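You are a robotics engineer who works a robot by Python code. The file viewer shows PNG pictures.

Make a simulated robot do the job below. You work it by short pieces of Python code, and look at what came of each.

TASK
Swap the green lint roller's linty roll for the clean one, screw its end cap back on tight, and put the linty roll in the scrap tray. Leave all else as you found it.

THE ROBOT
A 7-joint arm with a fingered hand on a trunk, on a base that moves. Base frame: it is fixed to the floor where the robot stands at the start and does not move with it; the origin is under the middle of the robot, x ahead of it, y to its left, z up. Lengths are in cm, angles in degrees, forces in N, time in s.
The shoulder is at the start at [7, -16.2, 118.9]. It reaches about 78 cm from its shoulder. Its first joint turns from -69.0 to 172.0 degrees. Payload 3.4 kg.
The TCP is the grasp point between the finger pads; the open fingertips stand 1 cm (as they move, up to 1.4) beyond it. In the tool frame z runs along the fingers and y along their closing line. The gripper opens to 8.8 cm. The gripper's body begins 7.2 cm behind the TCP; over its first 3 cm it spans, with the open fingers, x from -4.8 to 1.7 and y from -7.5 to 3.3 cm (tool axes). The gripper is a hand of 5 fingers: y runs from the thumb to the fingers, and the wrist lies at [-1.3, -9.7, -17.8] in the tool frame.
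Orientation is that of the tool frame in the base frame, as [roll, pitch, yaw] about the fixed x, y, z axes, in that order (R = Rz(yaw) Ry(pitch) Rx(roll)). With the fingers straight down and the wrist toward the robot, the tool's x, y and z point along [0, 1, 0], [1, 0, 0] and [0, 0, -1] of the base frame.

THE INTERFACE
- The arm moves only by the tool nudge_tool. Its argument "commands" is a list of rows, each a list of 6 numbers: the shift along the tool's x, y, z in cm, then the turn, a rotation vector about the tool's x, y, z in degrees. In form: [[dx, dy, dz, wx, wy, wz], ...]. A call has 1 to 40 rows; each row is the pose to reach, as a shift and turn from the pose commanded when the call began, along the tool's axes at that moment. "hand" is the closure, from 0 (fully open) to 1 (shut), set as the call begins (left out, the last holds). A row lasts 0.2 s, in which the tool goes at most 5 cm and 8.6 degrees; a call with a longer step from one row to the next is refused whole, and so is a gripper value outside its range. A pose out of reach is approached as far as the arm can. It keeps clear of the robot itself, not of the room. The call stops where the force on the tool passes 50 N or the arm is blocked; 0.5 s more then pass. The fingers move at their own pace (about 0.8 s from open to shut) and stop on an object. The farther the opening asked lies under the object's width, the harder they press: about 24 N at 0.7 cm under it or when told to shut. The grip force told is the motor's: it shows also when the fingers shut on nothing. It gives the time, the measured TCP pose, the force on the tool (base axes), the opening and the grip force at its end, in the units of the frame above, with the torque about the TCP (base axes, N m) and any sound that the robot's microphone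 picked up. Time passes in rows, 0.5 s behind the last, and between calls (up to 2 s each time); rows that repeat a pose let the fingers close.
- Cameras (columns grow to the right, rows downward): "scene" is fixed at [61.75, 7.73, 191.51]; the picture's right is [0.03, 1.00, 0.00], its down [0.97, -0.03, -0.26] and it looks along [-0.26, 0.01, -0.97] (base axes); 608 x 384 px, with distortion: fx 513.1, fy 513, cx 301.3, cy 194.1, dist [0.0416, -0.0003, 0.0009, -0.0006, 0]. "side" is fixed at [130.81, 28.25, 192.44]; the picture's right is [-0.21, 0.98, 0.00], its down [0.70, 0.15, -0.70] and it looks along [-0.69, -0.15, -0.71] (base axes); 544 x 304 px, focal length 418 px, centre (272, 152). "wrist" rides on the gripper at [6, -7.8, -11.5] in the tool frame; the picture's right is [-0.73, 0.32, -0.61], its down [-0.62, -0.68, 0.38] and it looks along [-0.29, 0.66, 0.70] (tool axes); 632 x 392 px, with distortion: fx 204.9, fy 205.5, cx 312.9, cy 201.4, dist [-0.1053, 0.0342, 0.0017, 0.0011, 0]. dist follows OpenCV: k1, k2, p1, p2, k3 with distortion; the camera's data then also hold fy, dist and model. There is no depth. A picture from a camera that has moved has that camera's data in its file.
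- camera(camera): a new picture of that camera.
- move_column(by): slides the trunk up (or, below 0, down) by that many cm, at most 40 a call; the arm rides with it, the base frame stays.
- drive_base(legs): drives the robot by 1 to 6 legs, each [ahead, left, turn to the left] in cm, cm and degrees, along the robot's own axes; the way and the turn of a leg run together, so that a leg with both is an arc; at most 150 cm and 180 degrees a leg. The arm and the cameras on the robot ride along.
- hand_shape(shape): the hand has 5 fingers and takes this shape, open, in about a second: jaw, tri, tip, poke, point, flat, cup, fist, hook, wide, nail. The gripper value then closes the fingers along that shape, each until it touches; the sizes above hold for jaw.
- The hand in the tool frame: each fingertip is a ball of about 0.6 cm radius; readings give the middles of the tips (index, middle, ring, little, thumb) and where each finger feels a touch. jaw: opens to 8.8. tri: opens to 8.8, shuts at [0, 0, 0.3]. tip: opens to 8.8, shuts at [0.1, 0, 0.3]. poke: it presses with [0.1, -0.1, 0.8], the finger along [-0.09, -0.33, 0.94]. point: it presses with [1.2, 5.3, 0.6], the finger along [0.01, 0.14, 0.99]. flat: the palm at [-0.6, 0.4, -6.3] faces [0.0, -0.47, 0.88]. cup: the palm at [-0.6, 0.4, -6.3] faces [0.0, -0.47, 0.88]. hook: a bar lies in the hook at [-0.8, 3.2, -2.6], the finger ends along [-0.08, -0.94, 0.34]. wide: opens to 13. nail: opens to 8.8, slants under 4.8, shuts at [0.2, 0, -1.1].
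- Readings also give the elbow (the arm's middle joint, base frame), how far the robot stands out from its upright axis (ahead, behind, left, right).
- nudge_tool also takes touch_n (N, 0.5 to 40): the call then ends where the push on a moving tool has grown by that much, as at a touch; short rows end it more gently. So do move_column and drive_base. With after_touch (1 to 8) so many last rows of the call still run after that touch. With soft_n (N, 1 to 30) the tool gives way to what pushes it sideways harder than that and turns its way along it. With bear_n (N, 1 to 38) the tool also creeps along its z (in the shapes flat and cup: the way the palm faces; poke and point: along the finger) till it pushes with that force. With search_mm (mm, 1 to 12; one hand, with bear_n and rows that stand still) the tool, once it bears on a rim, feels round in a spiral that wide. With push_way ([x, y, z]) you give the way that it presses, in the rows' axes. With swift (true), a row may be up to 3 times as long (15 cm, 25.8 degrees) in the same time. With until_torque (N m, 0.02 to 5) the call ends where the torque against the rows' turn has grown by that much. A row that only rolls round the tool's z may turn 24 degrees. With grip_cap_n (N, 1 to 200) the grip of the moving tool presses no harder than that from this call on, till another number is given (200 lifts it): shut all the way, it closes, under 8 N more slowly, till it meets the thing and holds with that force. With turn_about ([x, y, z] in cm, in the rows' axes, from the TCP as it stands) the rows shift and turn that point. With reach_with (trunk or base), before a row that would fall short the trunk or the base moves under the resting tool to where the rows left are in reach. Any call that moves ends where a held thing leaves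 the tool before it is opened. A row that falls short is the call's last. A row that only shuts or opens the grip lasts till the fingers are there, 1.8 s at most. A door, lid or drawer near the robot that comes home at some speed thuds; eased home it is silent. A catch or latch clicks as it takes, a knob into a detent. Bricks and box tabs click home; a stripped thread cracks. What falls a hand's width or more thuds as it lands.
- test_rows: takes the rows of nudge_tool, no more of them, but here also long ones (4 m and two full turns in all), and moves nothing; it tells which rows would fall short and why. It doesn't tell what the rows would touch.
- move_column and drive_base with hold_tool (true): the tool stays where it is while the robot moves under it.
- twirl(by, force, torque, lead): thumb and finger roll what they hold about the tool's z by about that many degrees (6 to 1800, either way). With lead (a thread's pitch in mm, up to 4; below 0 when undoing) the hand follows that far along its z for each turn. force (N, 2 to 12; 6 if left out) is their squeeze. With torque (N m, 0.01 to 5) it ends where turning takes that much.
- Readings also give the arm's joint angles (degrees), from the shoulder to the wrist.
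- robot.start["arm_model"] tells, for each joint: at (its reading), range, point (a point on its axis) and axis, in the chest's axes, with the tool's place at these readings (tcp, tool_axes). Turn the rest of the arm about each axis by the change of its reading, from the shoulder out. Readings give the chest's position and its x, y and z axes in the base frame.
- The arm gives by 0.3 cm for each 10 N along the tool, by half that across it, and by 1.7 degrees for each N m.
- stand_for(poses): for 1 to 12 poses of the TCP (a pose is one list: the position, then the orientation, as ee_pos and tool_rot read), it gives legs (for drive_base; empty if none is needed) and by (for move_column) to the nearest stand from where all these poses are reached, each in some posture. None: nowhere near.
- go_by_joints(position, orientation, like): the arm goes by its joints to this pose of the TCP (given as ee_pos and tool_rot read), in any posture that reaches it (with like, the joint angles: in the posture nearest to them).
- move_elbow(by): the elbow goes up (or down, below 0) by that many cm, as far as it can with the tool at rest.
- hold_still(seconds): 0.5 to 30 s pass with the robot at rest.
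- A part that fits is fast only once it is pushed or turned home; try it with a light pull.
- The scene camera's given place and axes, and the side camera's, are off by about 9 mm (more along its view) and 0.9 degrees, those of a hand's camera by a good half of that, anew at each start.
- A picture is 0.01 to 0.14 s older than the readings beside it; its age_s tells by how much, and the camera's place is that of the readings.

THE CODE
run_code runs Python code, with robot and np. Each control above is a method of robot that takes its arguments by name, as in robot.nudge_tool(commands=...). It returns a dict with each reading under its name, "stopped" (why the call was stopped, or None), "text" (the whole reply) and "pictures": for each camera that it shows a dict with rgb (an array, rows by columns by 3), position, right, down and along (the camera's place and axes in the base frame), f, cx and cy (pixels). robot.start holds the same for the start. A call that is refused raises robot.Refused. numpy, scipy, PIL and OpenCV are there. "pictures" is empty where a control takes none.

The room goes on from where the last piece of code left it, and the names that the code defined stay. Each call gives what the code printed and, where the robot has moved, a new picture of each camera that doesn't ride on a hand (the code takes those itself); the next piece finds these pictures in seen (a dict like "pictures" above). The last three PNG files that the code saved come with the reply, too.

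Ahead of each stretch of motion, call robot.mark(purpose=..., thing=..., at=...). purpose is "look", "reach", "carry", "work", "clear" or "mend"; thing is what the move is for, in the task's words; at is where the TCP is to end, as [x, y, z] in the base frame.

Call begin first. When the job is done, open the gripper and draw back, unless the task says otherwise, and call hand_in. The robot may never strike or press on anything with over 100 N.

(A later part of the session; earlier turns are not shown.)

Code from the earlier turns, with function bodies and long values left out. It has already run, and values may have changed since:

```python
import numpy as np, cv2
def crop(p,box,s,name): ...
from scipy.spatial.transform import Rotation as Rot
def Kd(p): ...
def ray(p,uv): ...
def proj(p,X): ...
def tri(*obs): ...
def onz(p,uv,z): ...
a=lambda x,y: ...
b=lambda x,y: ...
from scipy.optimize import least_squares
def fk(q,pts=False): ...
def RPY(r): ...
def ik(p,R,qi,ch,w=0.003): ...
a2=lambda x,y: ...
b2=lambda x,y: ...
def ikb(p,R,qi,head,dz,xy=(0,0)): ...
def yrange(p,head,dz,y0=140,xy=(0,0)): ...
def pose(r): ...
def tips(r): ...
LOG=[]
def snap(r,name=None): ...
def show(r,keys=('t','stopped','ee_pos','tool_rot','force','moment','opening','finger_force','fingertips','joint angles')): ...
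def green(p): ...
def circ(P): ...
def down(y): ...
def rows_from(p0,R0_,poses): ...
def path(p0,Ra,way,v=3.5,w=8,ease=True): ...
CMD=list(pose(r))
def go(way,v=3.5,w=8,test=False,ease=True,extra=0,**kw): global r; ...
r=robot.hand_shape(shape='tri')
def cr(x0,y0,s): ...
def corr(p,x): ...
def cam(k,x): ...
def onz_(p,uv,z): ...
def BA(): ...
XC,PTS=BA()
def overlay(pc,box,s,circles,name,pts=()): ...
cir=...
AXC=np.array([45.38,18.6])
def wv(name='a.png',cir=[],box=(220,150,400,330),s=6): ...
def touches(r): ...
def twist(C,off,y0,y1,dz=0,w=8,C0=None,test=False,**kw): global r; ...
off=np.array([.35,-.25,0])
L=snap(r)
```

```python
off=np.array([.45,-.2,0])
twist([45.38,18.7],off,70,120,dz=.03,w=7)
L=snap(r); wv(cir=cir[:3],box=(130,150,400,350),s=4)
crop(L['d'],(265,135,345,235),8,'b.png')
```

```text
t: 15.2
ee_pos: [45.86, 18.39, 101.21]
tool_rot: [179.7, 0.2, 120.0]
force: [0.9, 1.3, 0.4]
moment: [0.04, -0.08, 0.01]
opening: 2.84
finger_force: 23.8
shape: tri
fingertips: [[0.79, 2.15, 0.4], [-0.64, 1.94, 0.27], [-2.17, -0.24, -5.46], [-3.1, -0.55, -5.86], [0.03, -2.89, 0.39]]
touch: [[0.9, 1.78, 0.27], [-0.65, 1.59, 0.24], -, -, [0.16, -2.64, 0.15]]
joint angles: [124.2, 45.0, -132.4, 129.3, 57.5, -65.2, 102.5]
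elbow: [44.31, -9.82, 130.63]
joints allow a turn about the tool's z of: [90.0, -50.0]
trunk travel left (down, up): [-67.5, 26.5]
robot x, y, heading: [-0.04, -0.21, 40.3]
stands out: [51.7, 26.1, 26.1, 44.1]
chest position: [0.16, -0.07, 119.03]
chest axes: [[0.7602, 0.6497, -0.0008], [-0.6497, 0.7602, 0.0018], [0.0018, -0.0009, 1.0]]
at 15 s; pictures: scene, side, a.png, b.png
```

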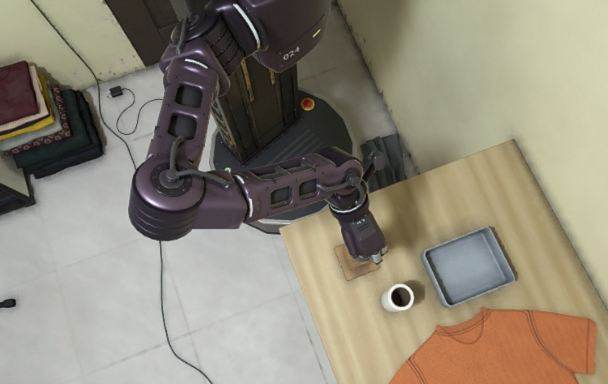

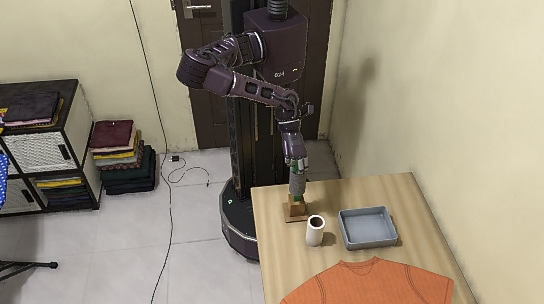

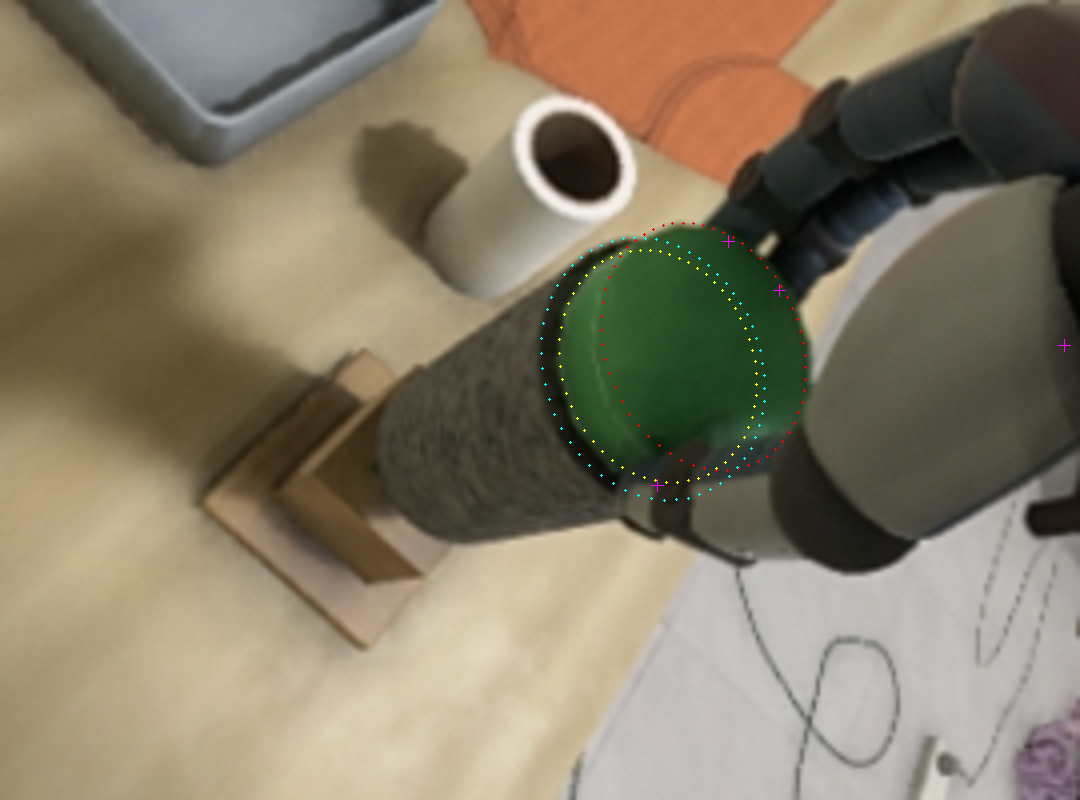

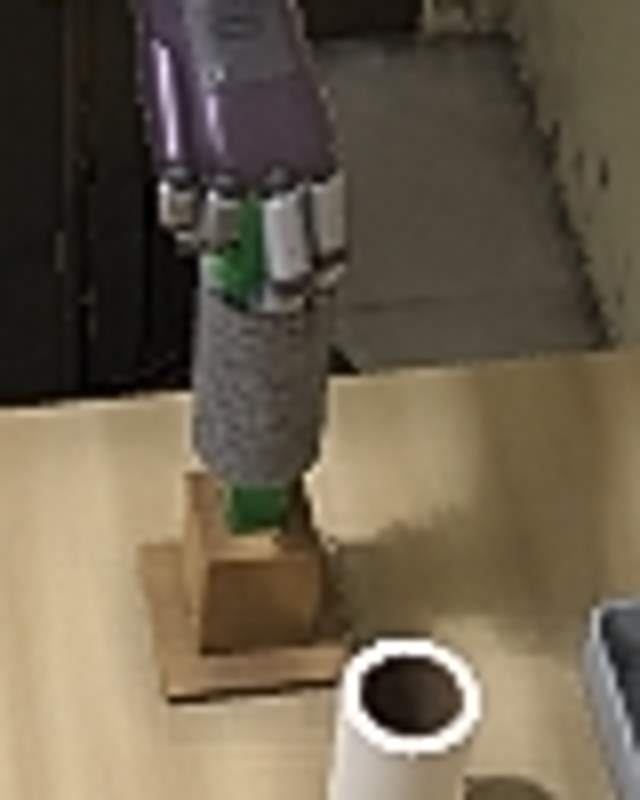

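```python
off=np.array([.38,-.33,0])
twist([45.38,18.65],off,120,240,dz=.1,test=True)
twist([45.38,18.65],off,120,235,dz=.1)
L=snap(r); wv(cir=cir[:3],box=(130,150,400,350),s=4)
crop(L['d'],(265,135,345,235),8,'b.png')
```

```text
every row is in reach
fingertips at the last pose, as now bent (base frame): [[43.0, 19.6, 100.9], [43.9, 20.7, 101.0], [46.5, 20.9, 106.8], [47.2, 21.7, 107.2], [47.7, 17.8, 101.0]]
t: 18.7
ee_pos: [45.12, 19.32, 101.17]
tool_rot: [179.6, 0.1, -125.0]
force: [1.4, -0.1, -0.1]
moment: [-0.04, -0.08, -0.04]
opening: 2.87
finger_force: 24.2
shape: tri
fingertips: [[0.79, 2.15, 0.4], [-0.64, 1.94, 0.27], [-2.17, -0.24, -5.46], [-3.1, -0.55, -5.86], [0.09, -2.87, 0.31]]
touch: [[0.75, 1.75, 0.24], [-0.66, 1.64, 0.27], -, -, [0.09, -2.6, 0.11]]
joint angles: [101.5, 50.0, -106.7, 91.6, 133.1, -68.2, -74.1]
elbow: [46.25, -10.23, 122.27]
joints allow a turn about the tool's z of: [200.0, -30.0]
trunk travel left (down, up): [-67.5, 26.5]
robot x, y, heading: [-0.04, -0.21, 40.3]
stands out: [55.7, 26.1, 26.1, 45.4]
chest position: [0.22, -0.16, 118.91]
chest axes: [[0.7603, 0.6496, -0.0012], [-0.6496, 0.7603, 0.0019], [0.0022, -0.0007, 1.0]]
at 19 s; pictures: scene, side, a.png, b.png
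```

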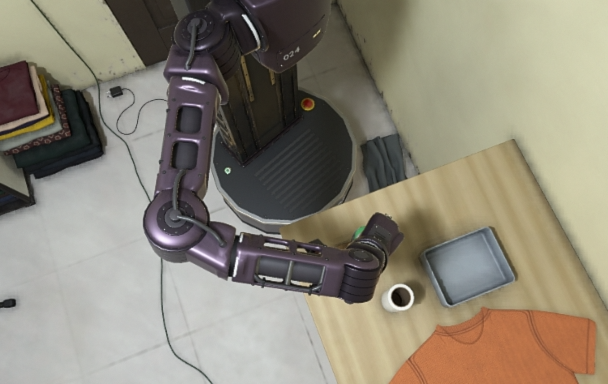

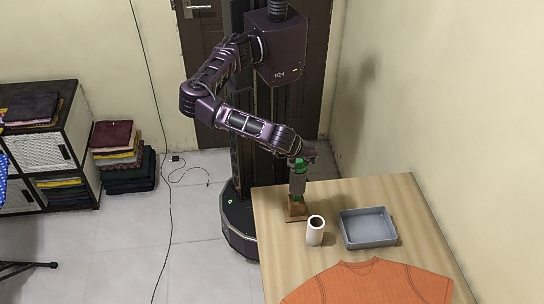

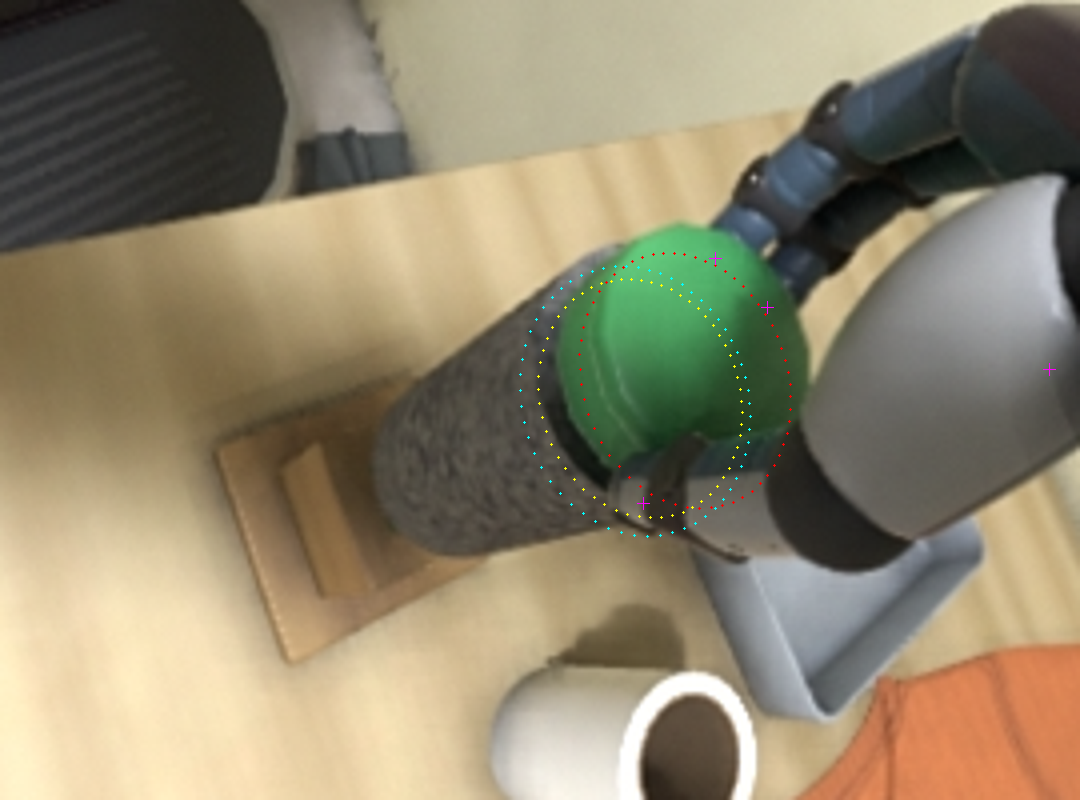

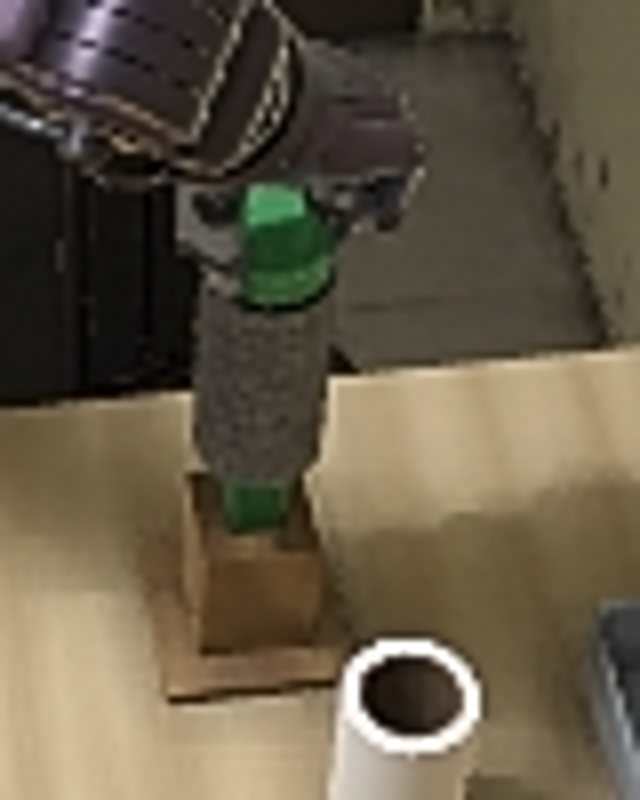

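```python
# tool pose from a hand picture
_p0,_R0=pose(robot.start); _w=LOG[0]['w']
_M=np.array([_w['right'],_w['down'],_w['along']]).T
MCT=_R0.T@_M; PCT=_R0.T@(_w['position']-_p0); print(PCT,MCT.round(3))
def toolof(w):
    M=np.array([w['right'],w['down'],w['along']]).T; R=M@np.linalg.inv(MCT); u,_,vt=np.linalg.svd(R);R=u@vt
    return w['position']-R@PCT,R
for l in LOG: 
    p_,R_=toolof(l['w']); print(p_.round(2),Rot.from_matrix(R_).as_euler('xyz',degrees=True).round(1),l['r']['ee_pos'],l['r']['tool_rot'])
def swing(C,y0,y1,z,offg,hand=.26,wait=2,w=15):
    """open, roll back about the TCP on the axis, end offset for the next grip"""
    global r
    sg=np.sign(y1-y0); Pm=np.array([C[0],C[1],z]); ps=[(CMD[0],CMD[1])]*wait
    ps.append((Pm,down(y0+sg*6)))
    ya,yb=y0+sg*6,y1-sg*9; n=int(np.ceil(abs(yb-ya)/w))
    ps+=[(Pm,down(y)) for y in np.linspace(ya,yb,n+1)[1:]]
    Pe=Pm-down(y1)@offg
    ps+=[((Pm+Pe)/2,down(y1-sg*3)),(Pe,down(y1)),(Pe,down(y1))]
    r=robot.nudge_tool(commands=rows_from(CMD[0],CMD[1],ps),hand=hand); show(r)
    CMD[:]=pose(r) if r['stopped'] else ps[-1]
swing([45.38,18.63],235,55,101.3,np.array([0.05,-.3,0]))
L=snap(r); wv(cir=cir[:3])
```

```text
[  5.81996765  -7.9        -11.43975422] [[-0.723 -0.626 -0.293]
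 [ 0.324 -0.681  0.657]
 [-0.61   0.38   0.695]]
[ 58.46 -21.82 113.73] [-180.    -0.2   90. ] [58.46, -21.82, 113.73] [-180.0, -0.2, 90.0]
[ 58.41  21.48 113.77] [-180.    -0.4  130.5] [58.62, 21.3, 113.81] [-179.9, -0.1, 130.5]
[ 45.59  18.94 108.05] [179.9  -0.5  50.1] [45.5, 18.96, 108.0] [179.9, -0.2, 50.1]
[ 45.2   18.74 101.97] [179.9  -0.3  50.1] [45.24, 18.69, 101.89] [179.9, -0.1, 50.1]
[ 45.41  18.7  101.14] [179.7  -0.5  50.2] [45.32, 18.51, 101.13] [179.8, -0.1, 50.1]
[ 45.55  18.62 101.11] [-180.    -0.    69.5] [45.44, 18.36, 101.28] [180.0, 0.3, 69.4]
[ 45.58  18.59 101.2 ] [179.7  -0.  120. ] [45.86, 18.39, 101.21] [179.7, 0.2, 120.0]
[ 44.76  19.17 101.39] [ 1.796e+02 -1.000e-01 -1.251e+02] [45.12, 19.32, 101.17] [179.6, 0.1, -125.0]
t: 23.3
ee_pos: [45.52, 18.42, 101.26]
tool_rot: [-180.0, 0.0, 55.1]
force: [-0.4, -1.2, 0.3]
moment: [0.0, 0.0, 0.02]
opening: 6.34
finger_force: 0.0
shape: tri
fingertips: [[0.81, 3.86, 0.35], [-0.74, 3.9, 0.26], [-2.13, -0.6, -4.59], [-3.01, -0.7, -5.24], [-0.03, -3.99, 0.23]]
joint angles: [130.4, 14.7, -144.5, 111.1, 99.4, -74.7, 150.6]
elbow: [38.58, 3.45, 136.66]
joints allow a turn about the tool's z of: [20.0, -110.0]
trunk travel left (down, up): [-67.5, 26.5]
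robot x, y, heading: [-0.04, -0.21, 40.3]
stands out: [51.8, 26.1, 26.1, 29.2]
chest position: [0.15, -0.08, 118.88]
chest axes: [[0.7602, 0.6496, -0.0008], [-0.6496, 0.7602, 0.001], [0.0012, -0.0003, 1.0]]
at 23 s; pictures: scene, side, a.png
```

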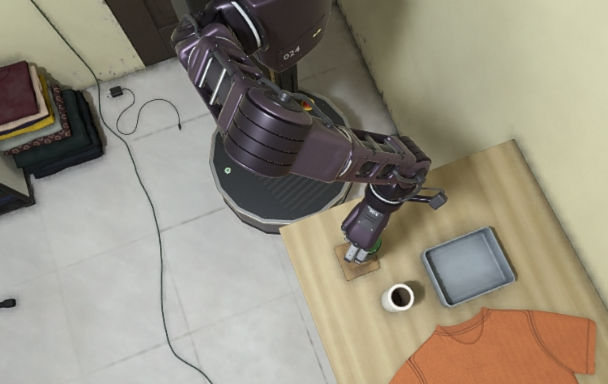

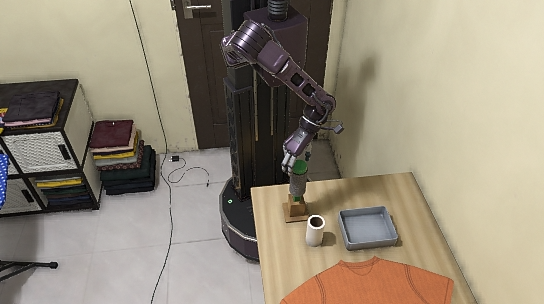

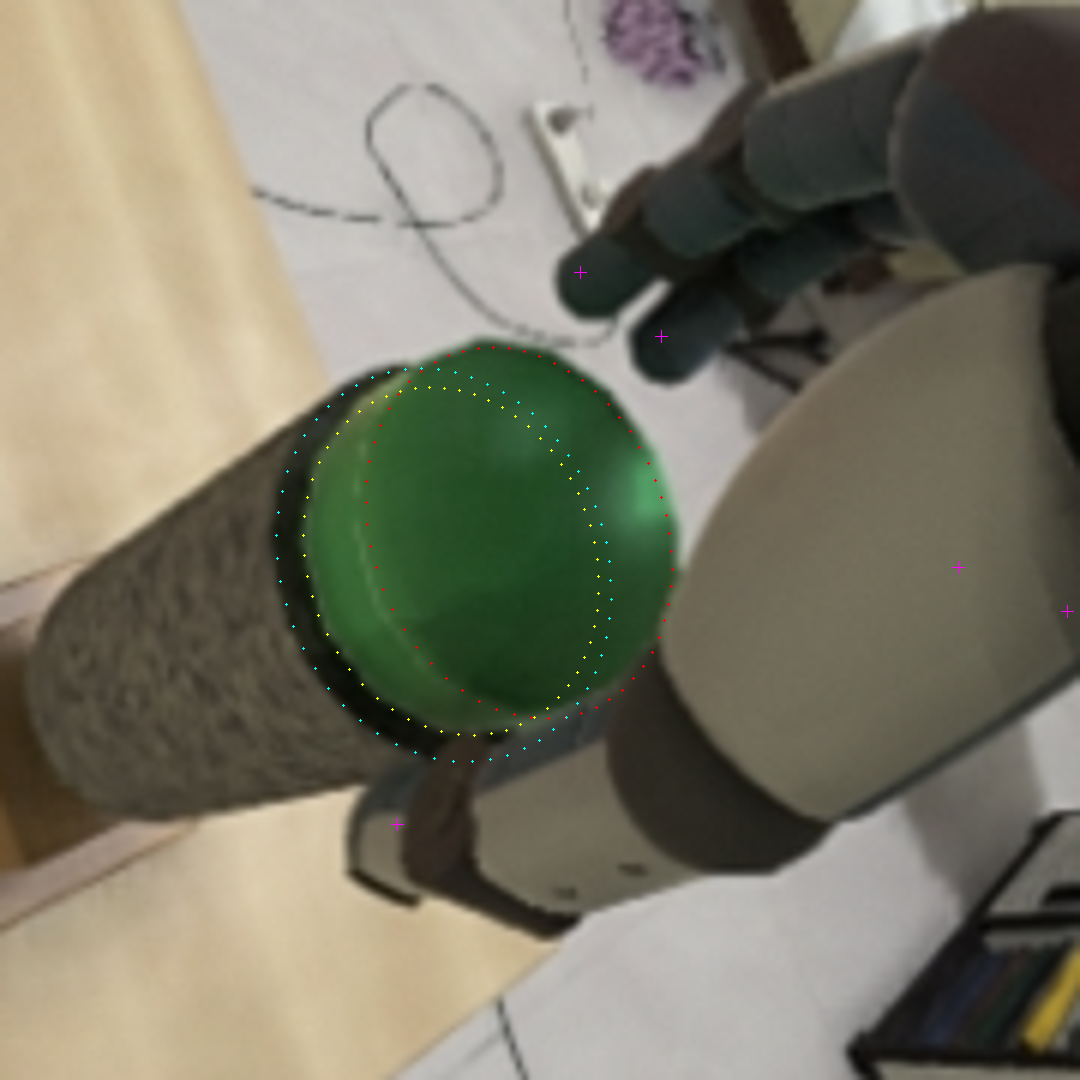

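```python
def grip(h=1.0,**kw):
    global r
    r=robot.nudge_tool(commands=[[0]*6],hand=h,**kw); show(r)
def ctr(r,rad=2.22):
    T=np.array([t for t in r['touch'] if t is not None])[:,:2]
    s=least_squares(lambda c:np.linalg.norm(T-c,axis=1)-rad,[0,-.3]); return s.x.round(2),s.fun.round(2)
grip(); print(ctr(r))
o=ctr(r)[0]; off=np.array([np.clip(o[0],-.1,.4),np.clip(o[1],-.45,-.2),0])
twist([45.38,18.65],off,55,235,dz=.15)
print(ctr(r))
L=snap(r); wv(cir=cir[:3],box=(130,150,400,350),s=4)
crop(L['d'],(265,135,345,235),8,'b.png')
```

```text
t: 24.7
ee_pos: [45.55, 18.42, 101.24]
tool_rot: [-179.9, 0.0, 55.1]
force: [-1.1, 0.5, 1.1]
mean force: [0.14, 0.26, 0.17]
moment: [-0.01, -0.01, 0.0]
opening: 4.11
finger_force: 12.7
shape: tri
fingertips: [[0.74, 2.62, 0.25], [-0.7, 2.16, 0.38], [-2.13, -0.6, -4.59], [-3.01, -0.7, -5.24], [-0.02, -3.07, 0.18]]
touch: [-, [-0.6, 1.64, 0.31], -, -, [0.11, -2.58, 0.04]]
joint angles: [130.3, 14.7, -144.5, 111.1, 99.3, -74.8, 150.6]
elbow: [38.58, 3.45, 136.66]
joints allow a turn about the tool's z of: [20.0, -110.0]
trunk travel left (down, up): [-67.5, 26.5]
robot x, y, heading: [-0.04, -0.21, 40.3]
stands out: [51.8, 26.1, 26.1, 29.2]
chest position: [0.16, -0.08, 118.89]
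chest axes: [[0.7603, 0.6496, -0.0009], [-0.6496, 0.7603, 0.0011], [0.0014, -0.0003, 1.0]]
(array([ 0.34, -0.37]), array([0., 0.]))
t: 30.0
ee_pos: [45.2, 19.4, 101.39]
tool_rot: [179.8, 0.1, -125.0]
force: [0.2, 0.3, -0.3]
moment: [-0.03, -0.07, -0.01]
opening: 3.3
finger_force: 16.6
shape: tri
fingertips: [[0.7, 2.42, 0.42], [-0.86, 2.05, 0.4], [-2.12, -0.42, -5.43], [-3.06, -0.51, -5.9], [0.03, -2.73, 0.33]]
touch: [[0.7, 2.13, 0.29], [-0.72, 1.8, 0.29], -, -, [0.02, -2.39, 0.19]]
joint angles: [102.4, 49.7, -107.3, 91.3, 133.6, -68.5, -74.1]
elbow: [46.62, -10.19, 122.67]
joints allow a turn about the tool's z of: [200.0, -40.0]
trunk travel left (down, up): [-67.5, 26.5]
robot x, y, heading: [-0.04, -0.21, 40.3]
stands out: [55.8, 26.1, 26.1, 45.3]
chest position: [0.25, 0.09, 118.59]
chest axes: [[0.7602, 0.6496, -0.0013], [-0.6496, 0.7602, 0.0019], [0.0022, -0.0006, 1.0]]
(array([ 0.37, -0.13]), array([ 0.07, -0.  ,  0.07]))
at 30 s; pictures: scene, side, a.png, b.png
```

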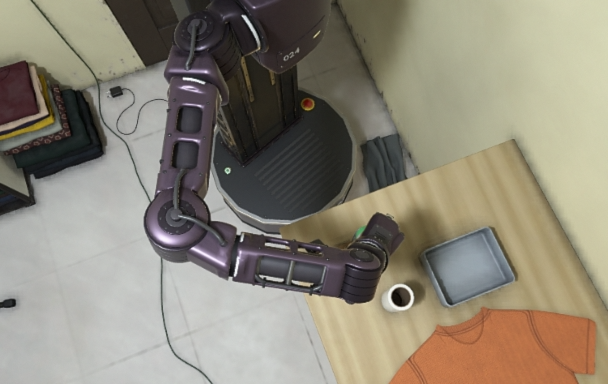

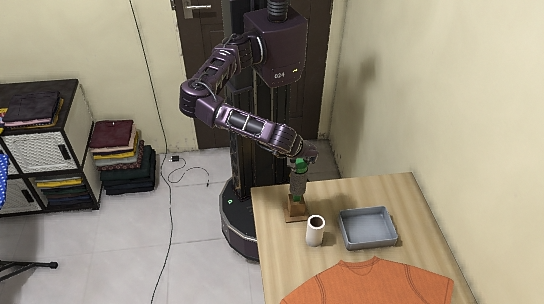

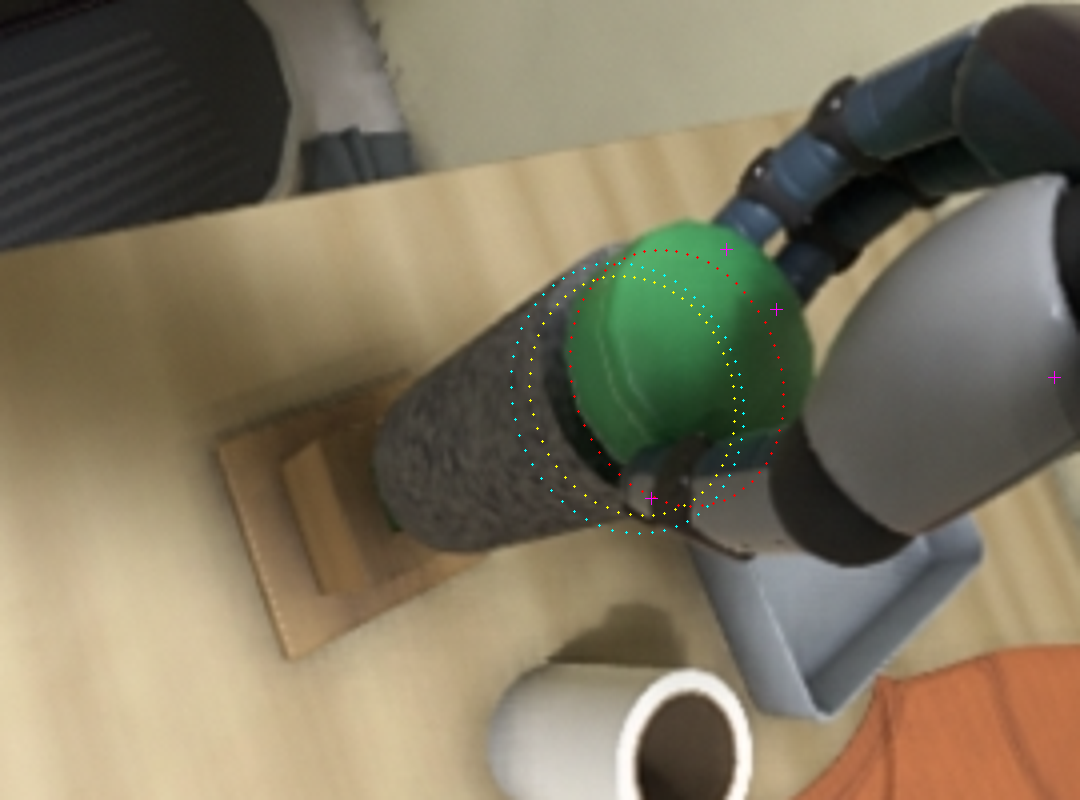

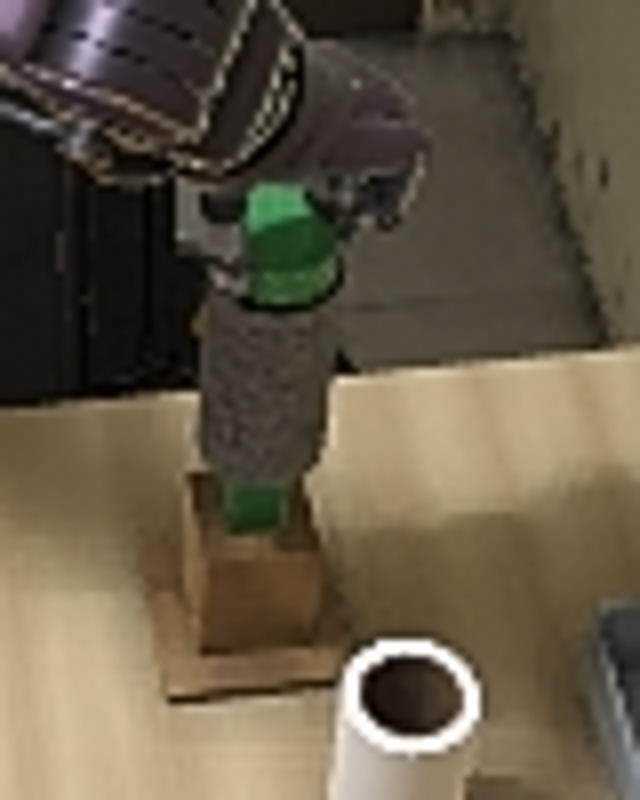

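```python
go([(CMD[0]+[0,0,.8],CMD[1])],v=.4,ease=False,touch_n=5,extra=2)
L=snap(r); wv(cir=[],box=(130,150,400,350),s=4)
crop(L['d'],(265,135,345,235),8,'b.png')
```

```text
t: 31.8
ee_pos: [45.29, 19.27, 102.49]
tool_rot: [179.8, 0.1, -125.2]
force: [2.0, 1.7, -5.1]
mean force: [0.48, -0.05, -2.86]
moment: [0.03, -0.06, -0.07]
opening: 3.09
finger_force: 24.4
shape: tri
fingertips: [[0.67, 2.31, 0.27], [-0.65, 2.18, 0.32], [-2.12, -0.42, -5.43], [-3.06, -0.51, -5.9], [-0.05, -2.65, 0.18]]
touch: [[0.69, 2.07, 0.19], [-0.55, 1.81, 0.26], -, -, [0.0, -2.45, 0.2]]
joint angles: [103.2, 50.1, -106.7, 91.6, 133.7, -69.4, -73.2]
elbow: [46.28, -10.59, 122.66]
joints allow a turn about the tool's z of: [200.0, -30.0]
trunk travel left (down, up): [-67.5, 26.5]
robot x, y, heading: [-0.04, -0.21, 40.3]
stands out: [55.7, 26.1, 26.1, 45.4]
chest position: [0.26, 0.09, 118.6]
chest axes: [[0.7603, 0.6496, -0.0013], [-0.6496, 0.7603, 0.0019], [0.0023, -0.0006, 1.0]]
at 32 s; pictures: scene, side, a.png, b.png
```

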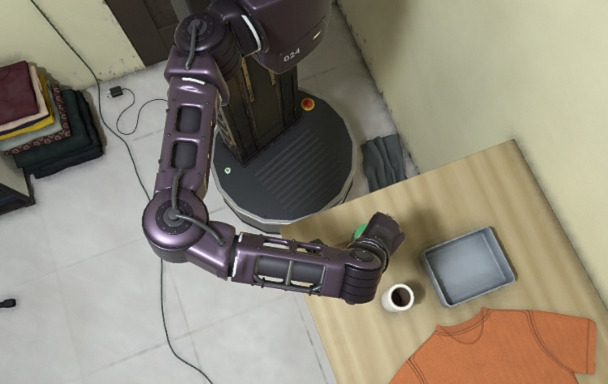

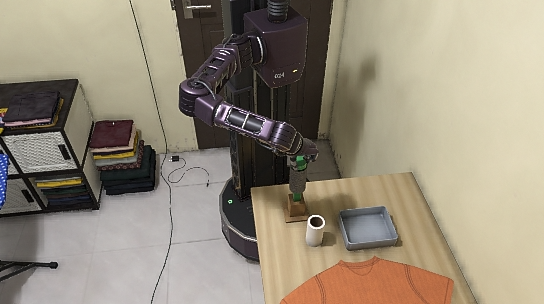

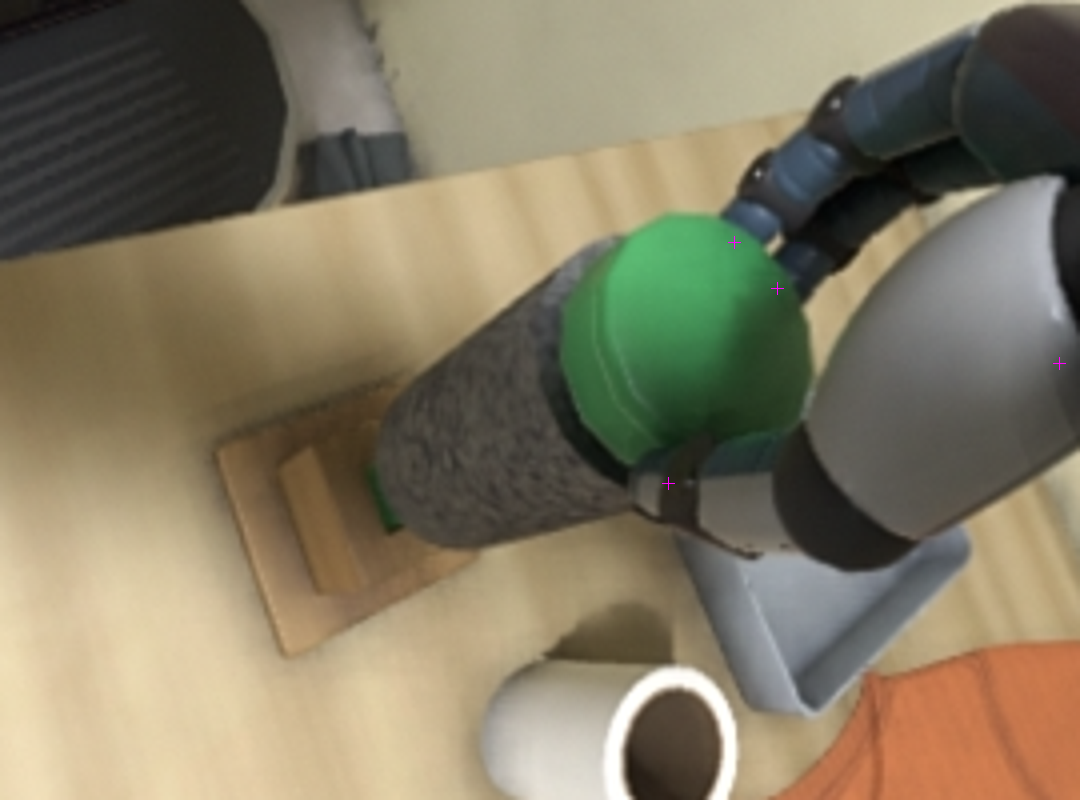

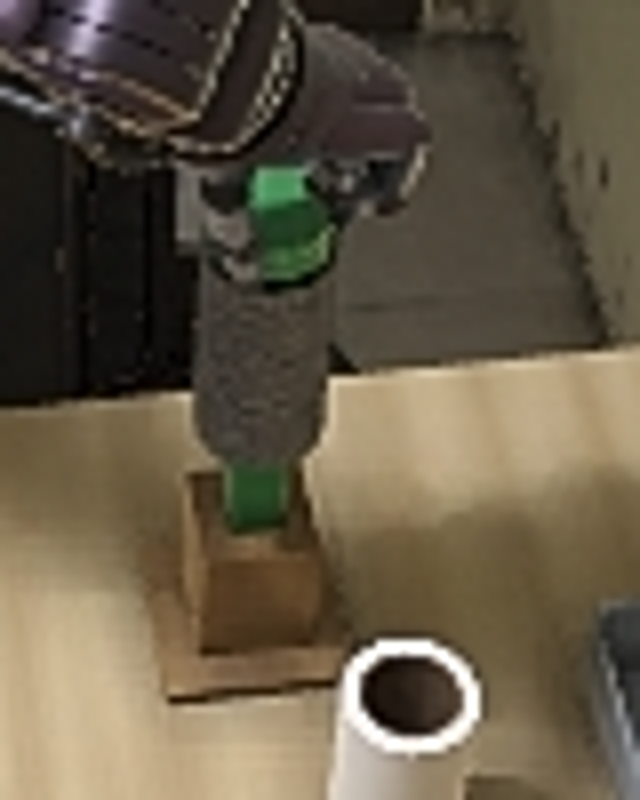

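```python
CMD[:]=[np.array([CMD[0][0],CMD[0][1],102.45]),CMD[1]]
go([(CMD[0]+[0,0,-1.0],CMD[1])],v=.5,ease=False,extra=1)
CMD[0][2]=r['ee_pos'][2]
swing([45.38,18.66],235,55,101.5,np.array([0.0,-.25,0]))
L=snap(r); wv(cir=cir[:3])
```

```text
t: 32.9
ee_pos: [45.31, 19.32, 102.3]
tool_rot: [179.7, 0.6, -125.1]
force: [6.9, 2.5, 13.9]
moment: [0.02, -0.02, 0.1]
opening: 2.93
finger_force: 23.7
shape: tri
fingertips: [[0.83, 2.19, 0.23], [-0.78, 1.57, 0.19], [-2.12, -0.42, -5.43], [-3.06, -0.51, -5.9], [-0.27, -2.49, 0.21]]
touch: [[0.76, 2.02, 0.33], [-0.64, 1.4, 0.28], -, -, [-0.4, -2.25, 0.07]]
joint angles: [102.6, 50.1, -106.3, 91.3, 133.5, -69.1, -73.7]
elbow: [46.75, -10.38, 122.28]
joints allow a turn about the tool's z of: [200.0, -30.0]
trunk travel left (down, up): [-67.5, 26.5]
robot x, y, heading: [-0.04, -0.2, 40.3]
stands out: [55.7, 26.1, 26.1, 45.4]
chest position: [0.17, 0.0, 118.61]
chest axes: [[0.7603, 0.6496, -0.0006], [-0.6496, 0.7603, 0.0018], [0.0016, -0.001, 1.0]]
t: 38.7
ee_pos: [45.54, 18.74, 100.54]
tool_rot: [180.0, -0.1, 55.3]
force: [0.5, -0.2, -0.6]
moment: [-0.01, 0.01, 0.02]
opening: 6.53
finger_force: 0.2
shape: tri
fingertips: [[0.68, 3.88, 0.33], [-0.69, 3.83, 0.44], [-2.13, -0.61, -4.68], [-3.02, -0.72, -5.16], [0.02, -3.97, 0.26]]
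joint angles: [129.7, 14.3, -144.5, 111.0, 98.8, -74.5, 151.1]
elbow: [38.81, 3.7, 136.03]
joints allow a turn about the tool's z of: [20.0, -110.0]
trunk travel left (down, up): [-67.2, 26.8]
robot x, y, heading: [-0.04, -0.21, 40.3]
stands out: [51.8, 26.1, 26.1, 29.0]
chest position: [0.18, -0.0, 118.56]
chest axes: [[0.7602, 0.6496, -0.0009], [-0.6496, 0.7602, 0.0012], [0.0014, -0.0003, 1.0]]
at 39 s; pictures: scene, side, a.png
```

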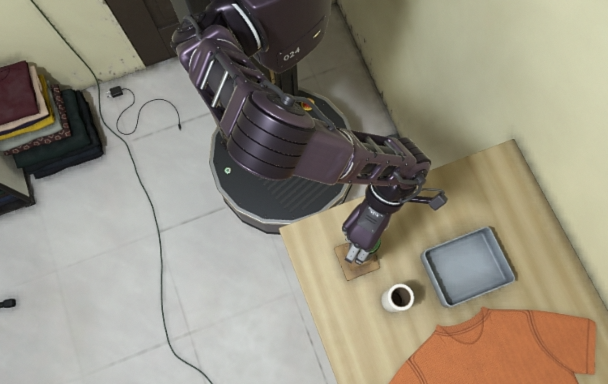

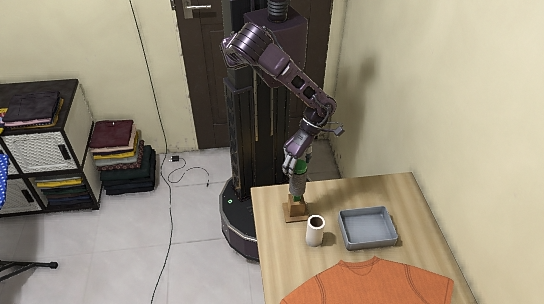

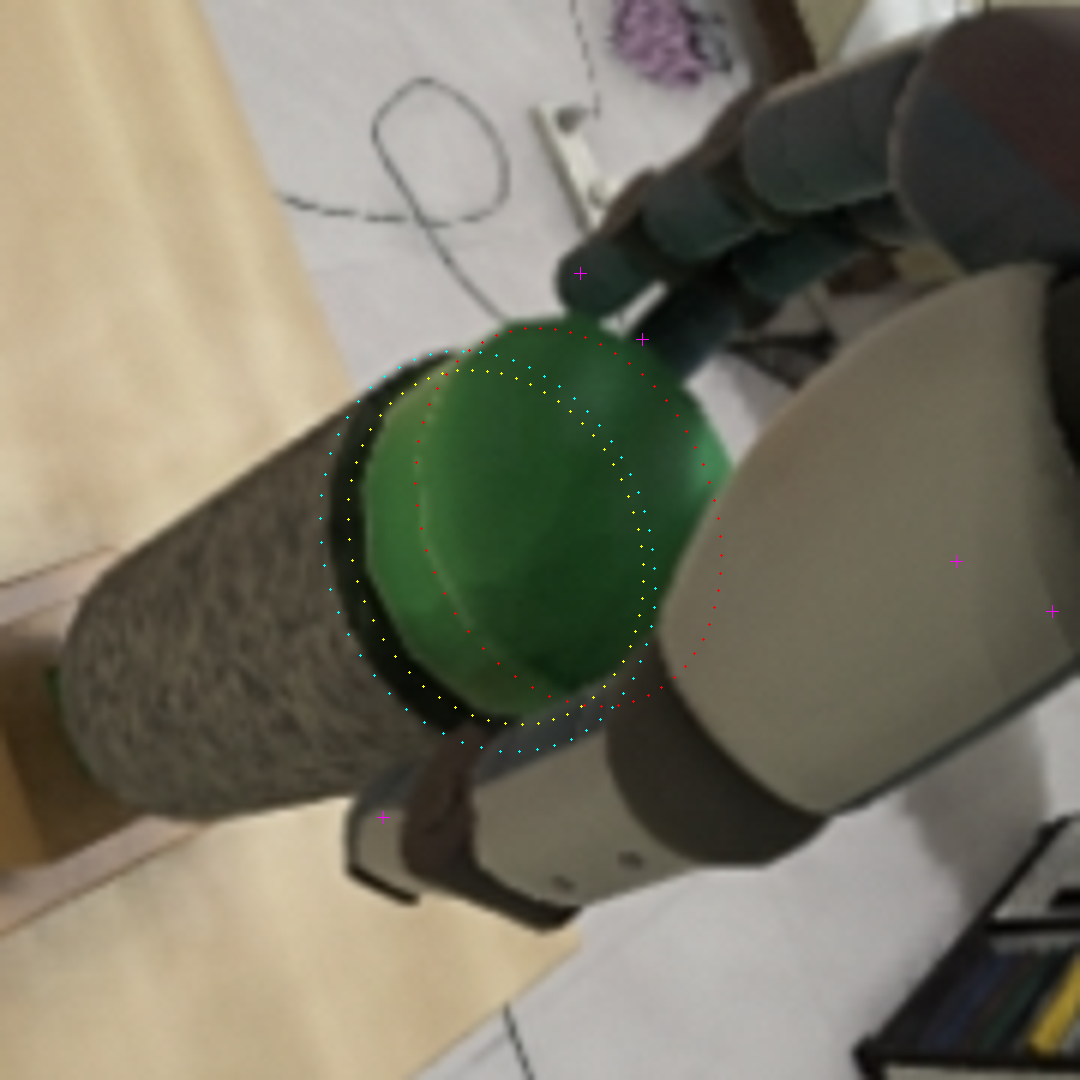

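```python
def sync():
    w=robot.camera(camera='wrist')['pictures']['wrist']; p1,R1=toolof(w); p2,R2=pose(r)
    CMD[:]=[(p1+p2)/2*0+p2,R2]; return p1.round(2),p2
print(sync())
crop(L['d'],(265,135,345,235),8,'c.png')
go([(np.array([45.38,18.66,101.55])-down(55)@[0,-.25,0],down(55))],v=1,ease=False,extra=1)
grip(); print(ctr(r))
o=ctr(r)[0]; off=np.array([np.clip(o[0],-.1,.35),np.clip(o[1],-.4,-.15),0])
twist([45.38,18.62],off,55,235,dz=.15)
print(ctr(r))
L=snap(r); wv(cir=cir[:3],box=(130,150,400,350),s=4)
crop(L['d'],(265,135,345,235),8,'b.png')
```

```text
(array([ 45.55,  18.74, 100.58]), array([ 45.54,  18.74, 100.54]))
t: 39.6
ee_pos: [45.4, 18.61, 101.67]
tool_rot: [-179.9, -0.1, 54.8]
force: [-0.3, 0.1, -0.2]
moment: [-0.01, -0.01, 0.01]
opening: 6.53
finger_force: 0.0
shape: tri
fingertips: [[0.68, 3.88, 0.33], [-0.69, 3.83, 0.44], [-2.13, -0.61, -4.68], [-3.02, -0.72, -5.16], [0.02, -3.97, 0.26]]
joint angles: [131.0, 14.9, -143.9, 111.1, 100.0, -75.5, 150.2]
elbow: [38.75, 3.47, 136.68]
joints allow a turn about the tool's z of: [20.0, -110.0]
trunk travel left (down, up): [-67.2, 26.8]
robot x, y, heading: [-0.04, -0.21, 40.3]
stands out: [51.8, 26.1, 26.1, 29.3]
chest position: [0.17, 0.01, 118.56]
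chest axes: [[0.7603, 0.6496, -0.0009], [-0.6496, 0.7603, 0.0011], [0.0014, -0.0003, 1.0]]
t: 41.2
ee_pos: [45.34, 18.3, 101.53]
tool_rot: [-179.8, -0.1, 54.8]
force: [-0.6, -0.6, 0.5]
mean force: [-0.12, 0.06, 0.02]
moment: [0.04, 0.04, 0.0]
opening: 3.78
finger_force: 24.7
shape: tri
fingertips: [[0.66, 2.51, 0.2], [-0.74, 2.38, 0.29], [-2.15, -0.61, -4.95], [-3.01, -0.73, -5.32], [-0.03, -2.6, 0.21]]
touch: [[0.74, 2.24, 0.19], [-0.61, 2.12, 0.25], -, -, [0.14, -2.26, 0.21]]
joint angles: [131.0, 14.9, -143.9, 111.2, 100.1, -75.5, 150.3]
elbow: [38.45, 3.2, 136.83]
joints allow a turn about the tool's z of: [20.0, -110.0]
trunk travel left (down, up): [-67.2, 26.8]
robot x, y, heading: [-0.04, -0.21, 40.3]
stands out: [51.8, 26.1, 26.1, 29.3]
chest position: [0.18, 0.02, 118.56]
chest axes: [[0.7602, 0.6496, -0.001], [-0.6496, 0.7602, 0.0011], [0.0015, -0.0002, 1.0]]
(array([0.21, 0.03]), array([0.05, 0.03, 0.07]))
t: 46.6
ee_pos: [45.46, 18.95, 101.67]
tool_rot: [179.7, 0.2, -125.0]
force: [2.8, 3.0, -0.8]
moment: [0.06, 0.01, -0.04]
opening: 3.1
finger_force: 24.1
shape: tri
fingertips: [[0.87, 2.38, 0.27], [-0.69, 2.19, 0.29], [-2.1, -0.42, -5.47], [-3.11, -0.5, -5.9], [0.01, -2.44, 0.19]]
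touch: [[0.81, 2.25, 0.08], [-0.48, 1.89, 0.44], -, -, [0.12, -2.14, 0.02]]
joint angles: [102.4, 50.6, -106.8, 91.7, 133.4, -69.0, -74.2]
elbow: [46.92, -10.98, 122.55]
joints allow a turn about the tool's z of: [200.0, -30.0]
trunk travel left (down, up): [-67.2, 26.8]
robot x, y, heading: [-0.04, -0.21, 40.3]
stands out: [55.7, 26.1, 26.1, 45.7]
chest position: [0.29, -0.03, 118.74]
chest axes: [[0.7602, 0.6497, -0.002], [-0.6497, 0.7602, 0.002], [0.0028, -0.0002, 1.0]]
(array([0.7 , 0.02]), array([ 0.02, -0.  ,  0.01]))
at 47 s; pictures: scene, side, c.png, a.png, b.png
```

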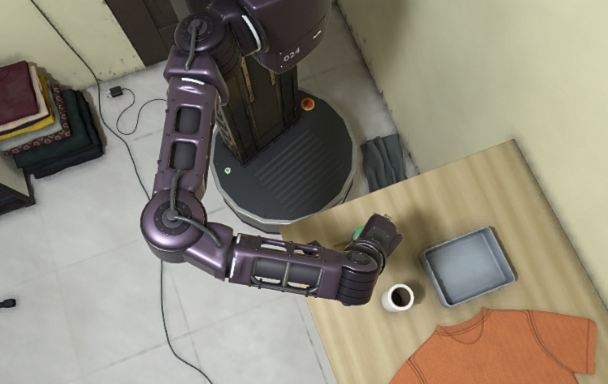

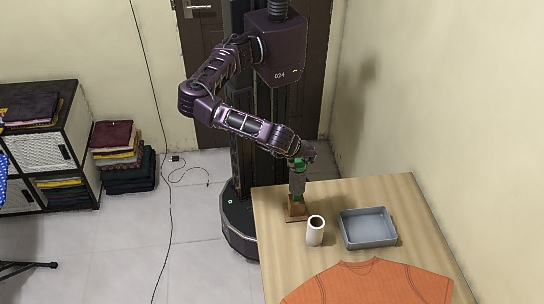

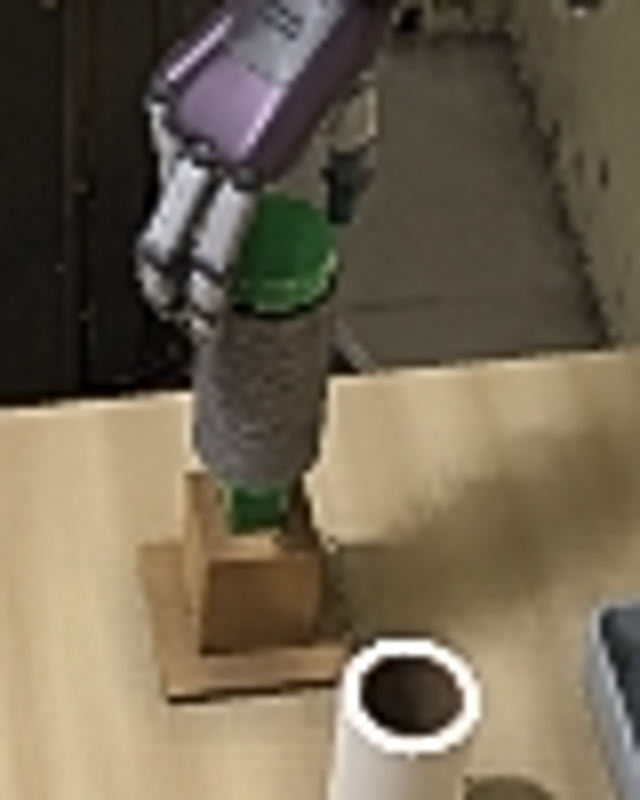

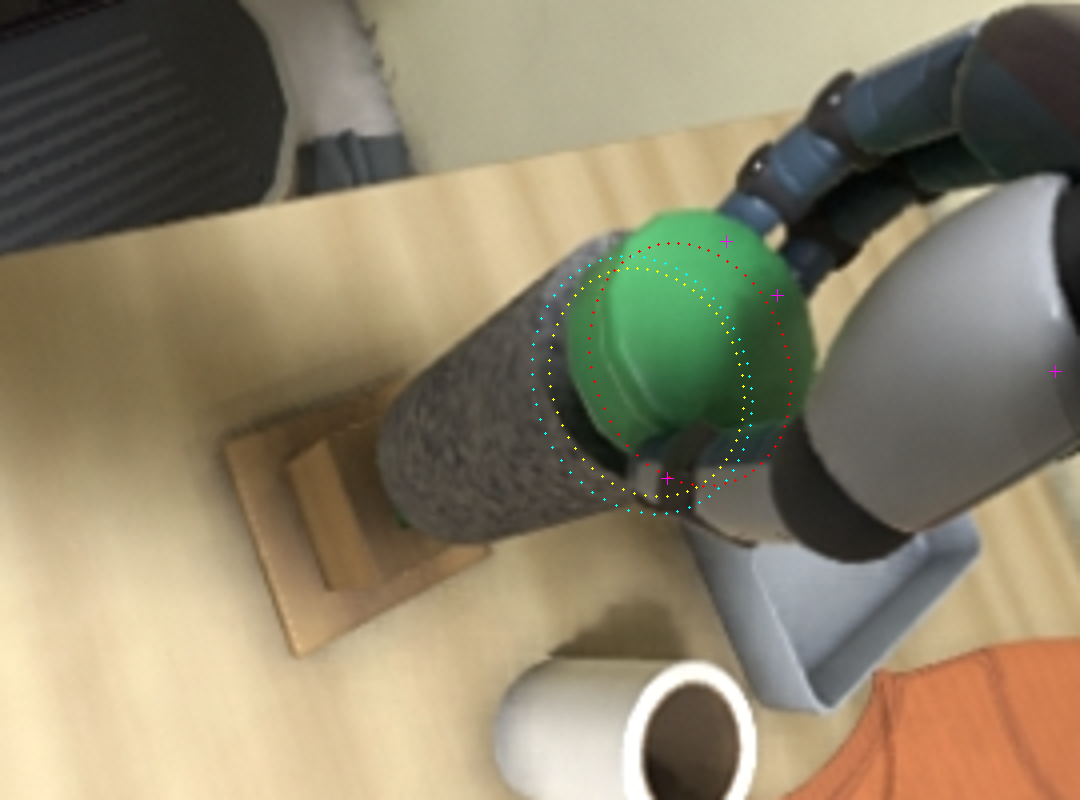

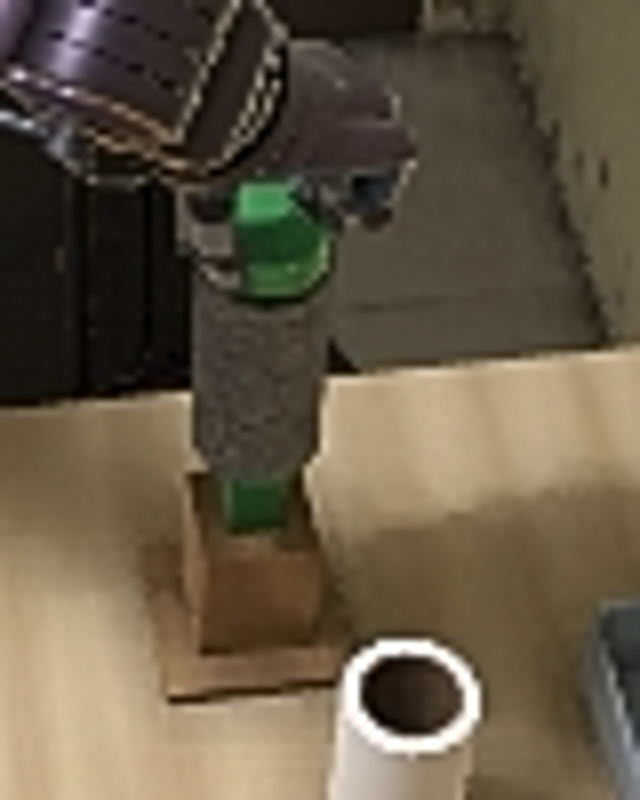

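```python
print(CMD[0])
off=np.array([.4,-.15,0])
twist([45.45,18.66],off,235,250,dz=.55,w=5)
L=snap(r); wv(cir=[],box=(130,150,400,350),s=4)
crop(L['d'],(265,135,345,235),8,'b.png')
```

```text
[ 45.37757824  18.87805839 101.7       ]
t: 47.8
ee_pos: [45.37, 19.06, 101.95]
tool_rot: [179.8, 0.3, -110.3]
force: [1.3, 1.7, -4.9]
moment: [0.12, 0.04, -0.06]
opening: 3.01
finger_force: 23.8
shape: tri
fingertips: [[0.87, 2.38, 0.27], [-0.7, 2.13, 0.31], [-2.1, -0.42, -5.47], [-3.11, -0.5, -5.9], [0.17, -2.47, 0.3]]
touch: [[0.78, 2.29, 0.06], [-0.44, 1.9, 0.5], -, -, [0.25, -2.18, 0.0]]
joint angles: [103.2, 45.4, -108.6, 85.1, 137.5, -78.3, -88.5]
elbow: [46.83, -8.07, 122.93]
joints allow a turn about the tool's z of: [70.0, -20.0]
trunk travel left (down, up): [-67.2, 26.8]
robot x, y, heading: [-0.04, -0.21, 40.3]
stands out: [58.2, 26.1, 26.1, 43.7]
chest position: [0.25, -0.03, 118.71]
chest axes: [[0.7603, 0.6496, -0.0018], [-0.6496, 0.7603, 0.0018], [0.0025, -0.0002, 1.0]]
at 48 s; pictures: scene, side, a.png, b.png
```

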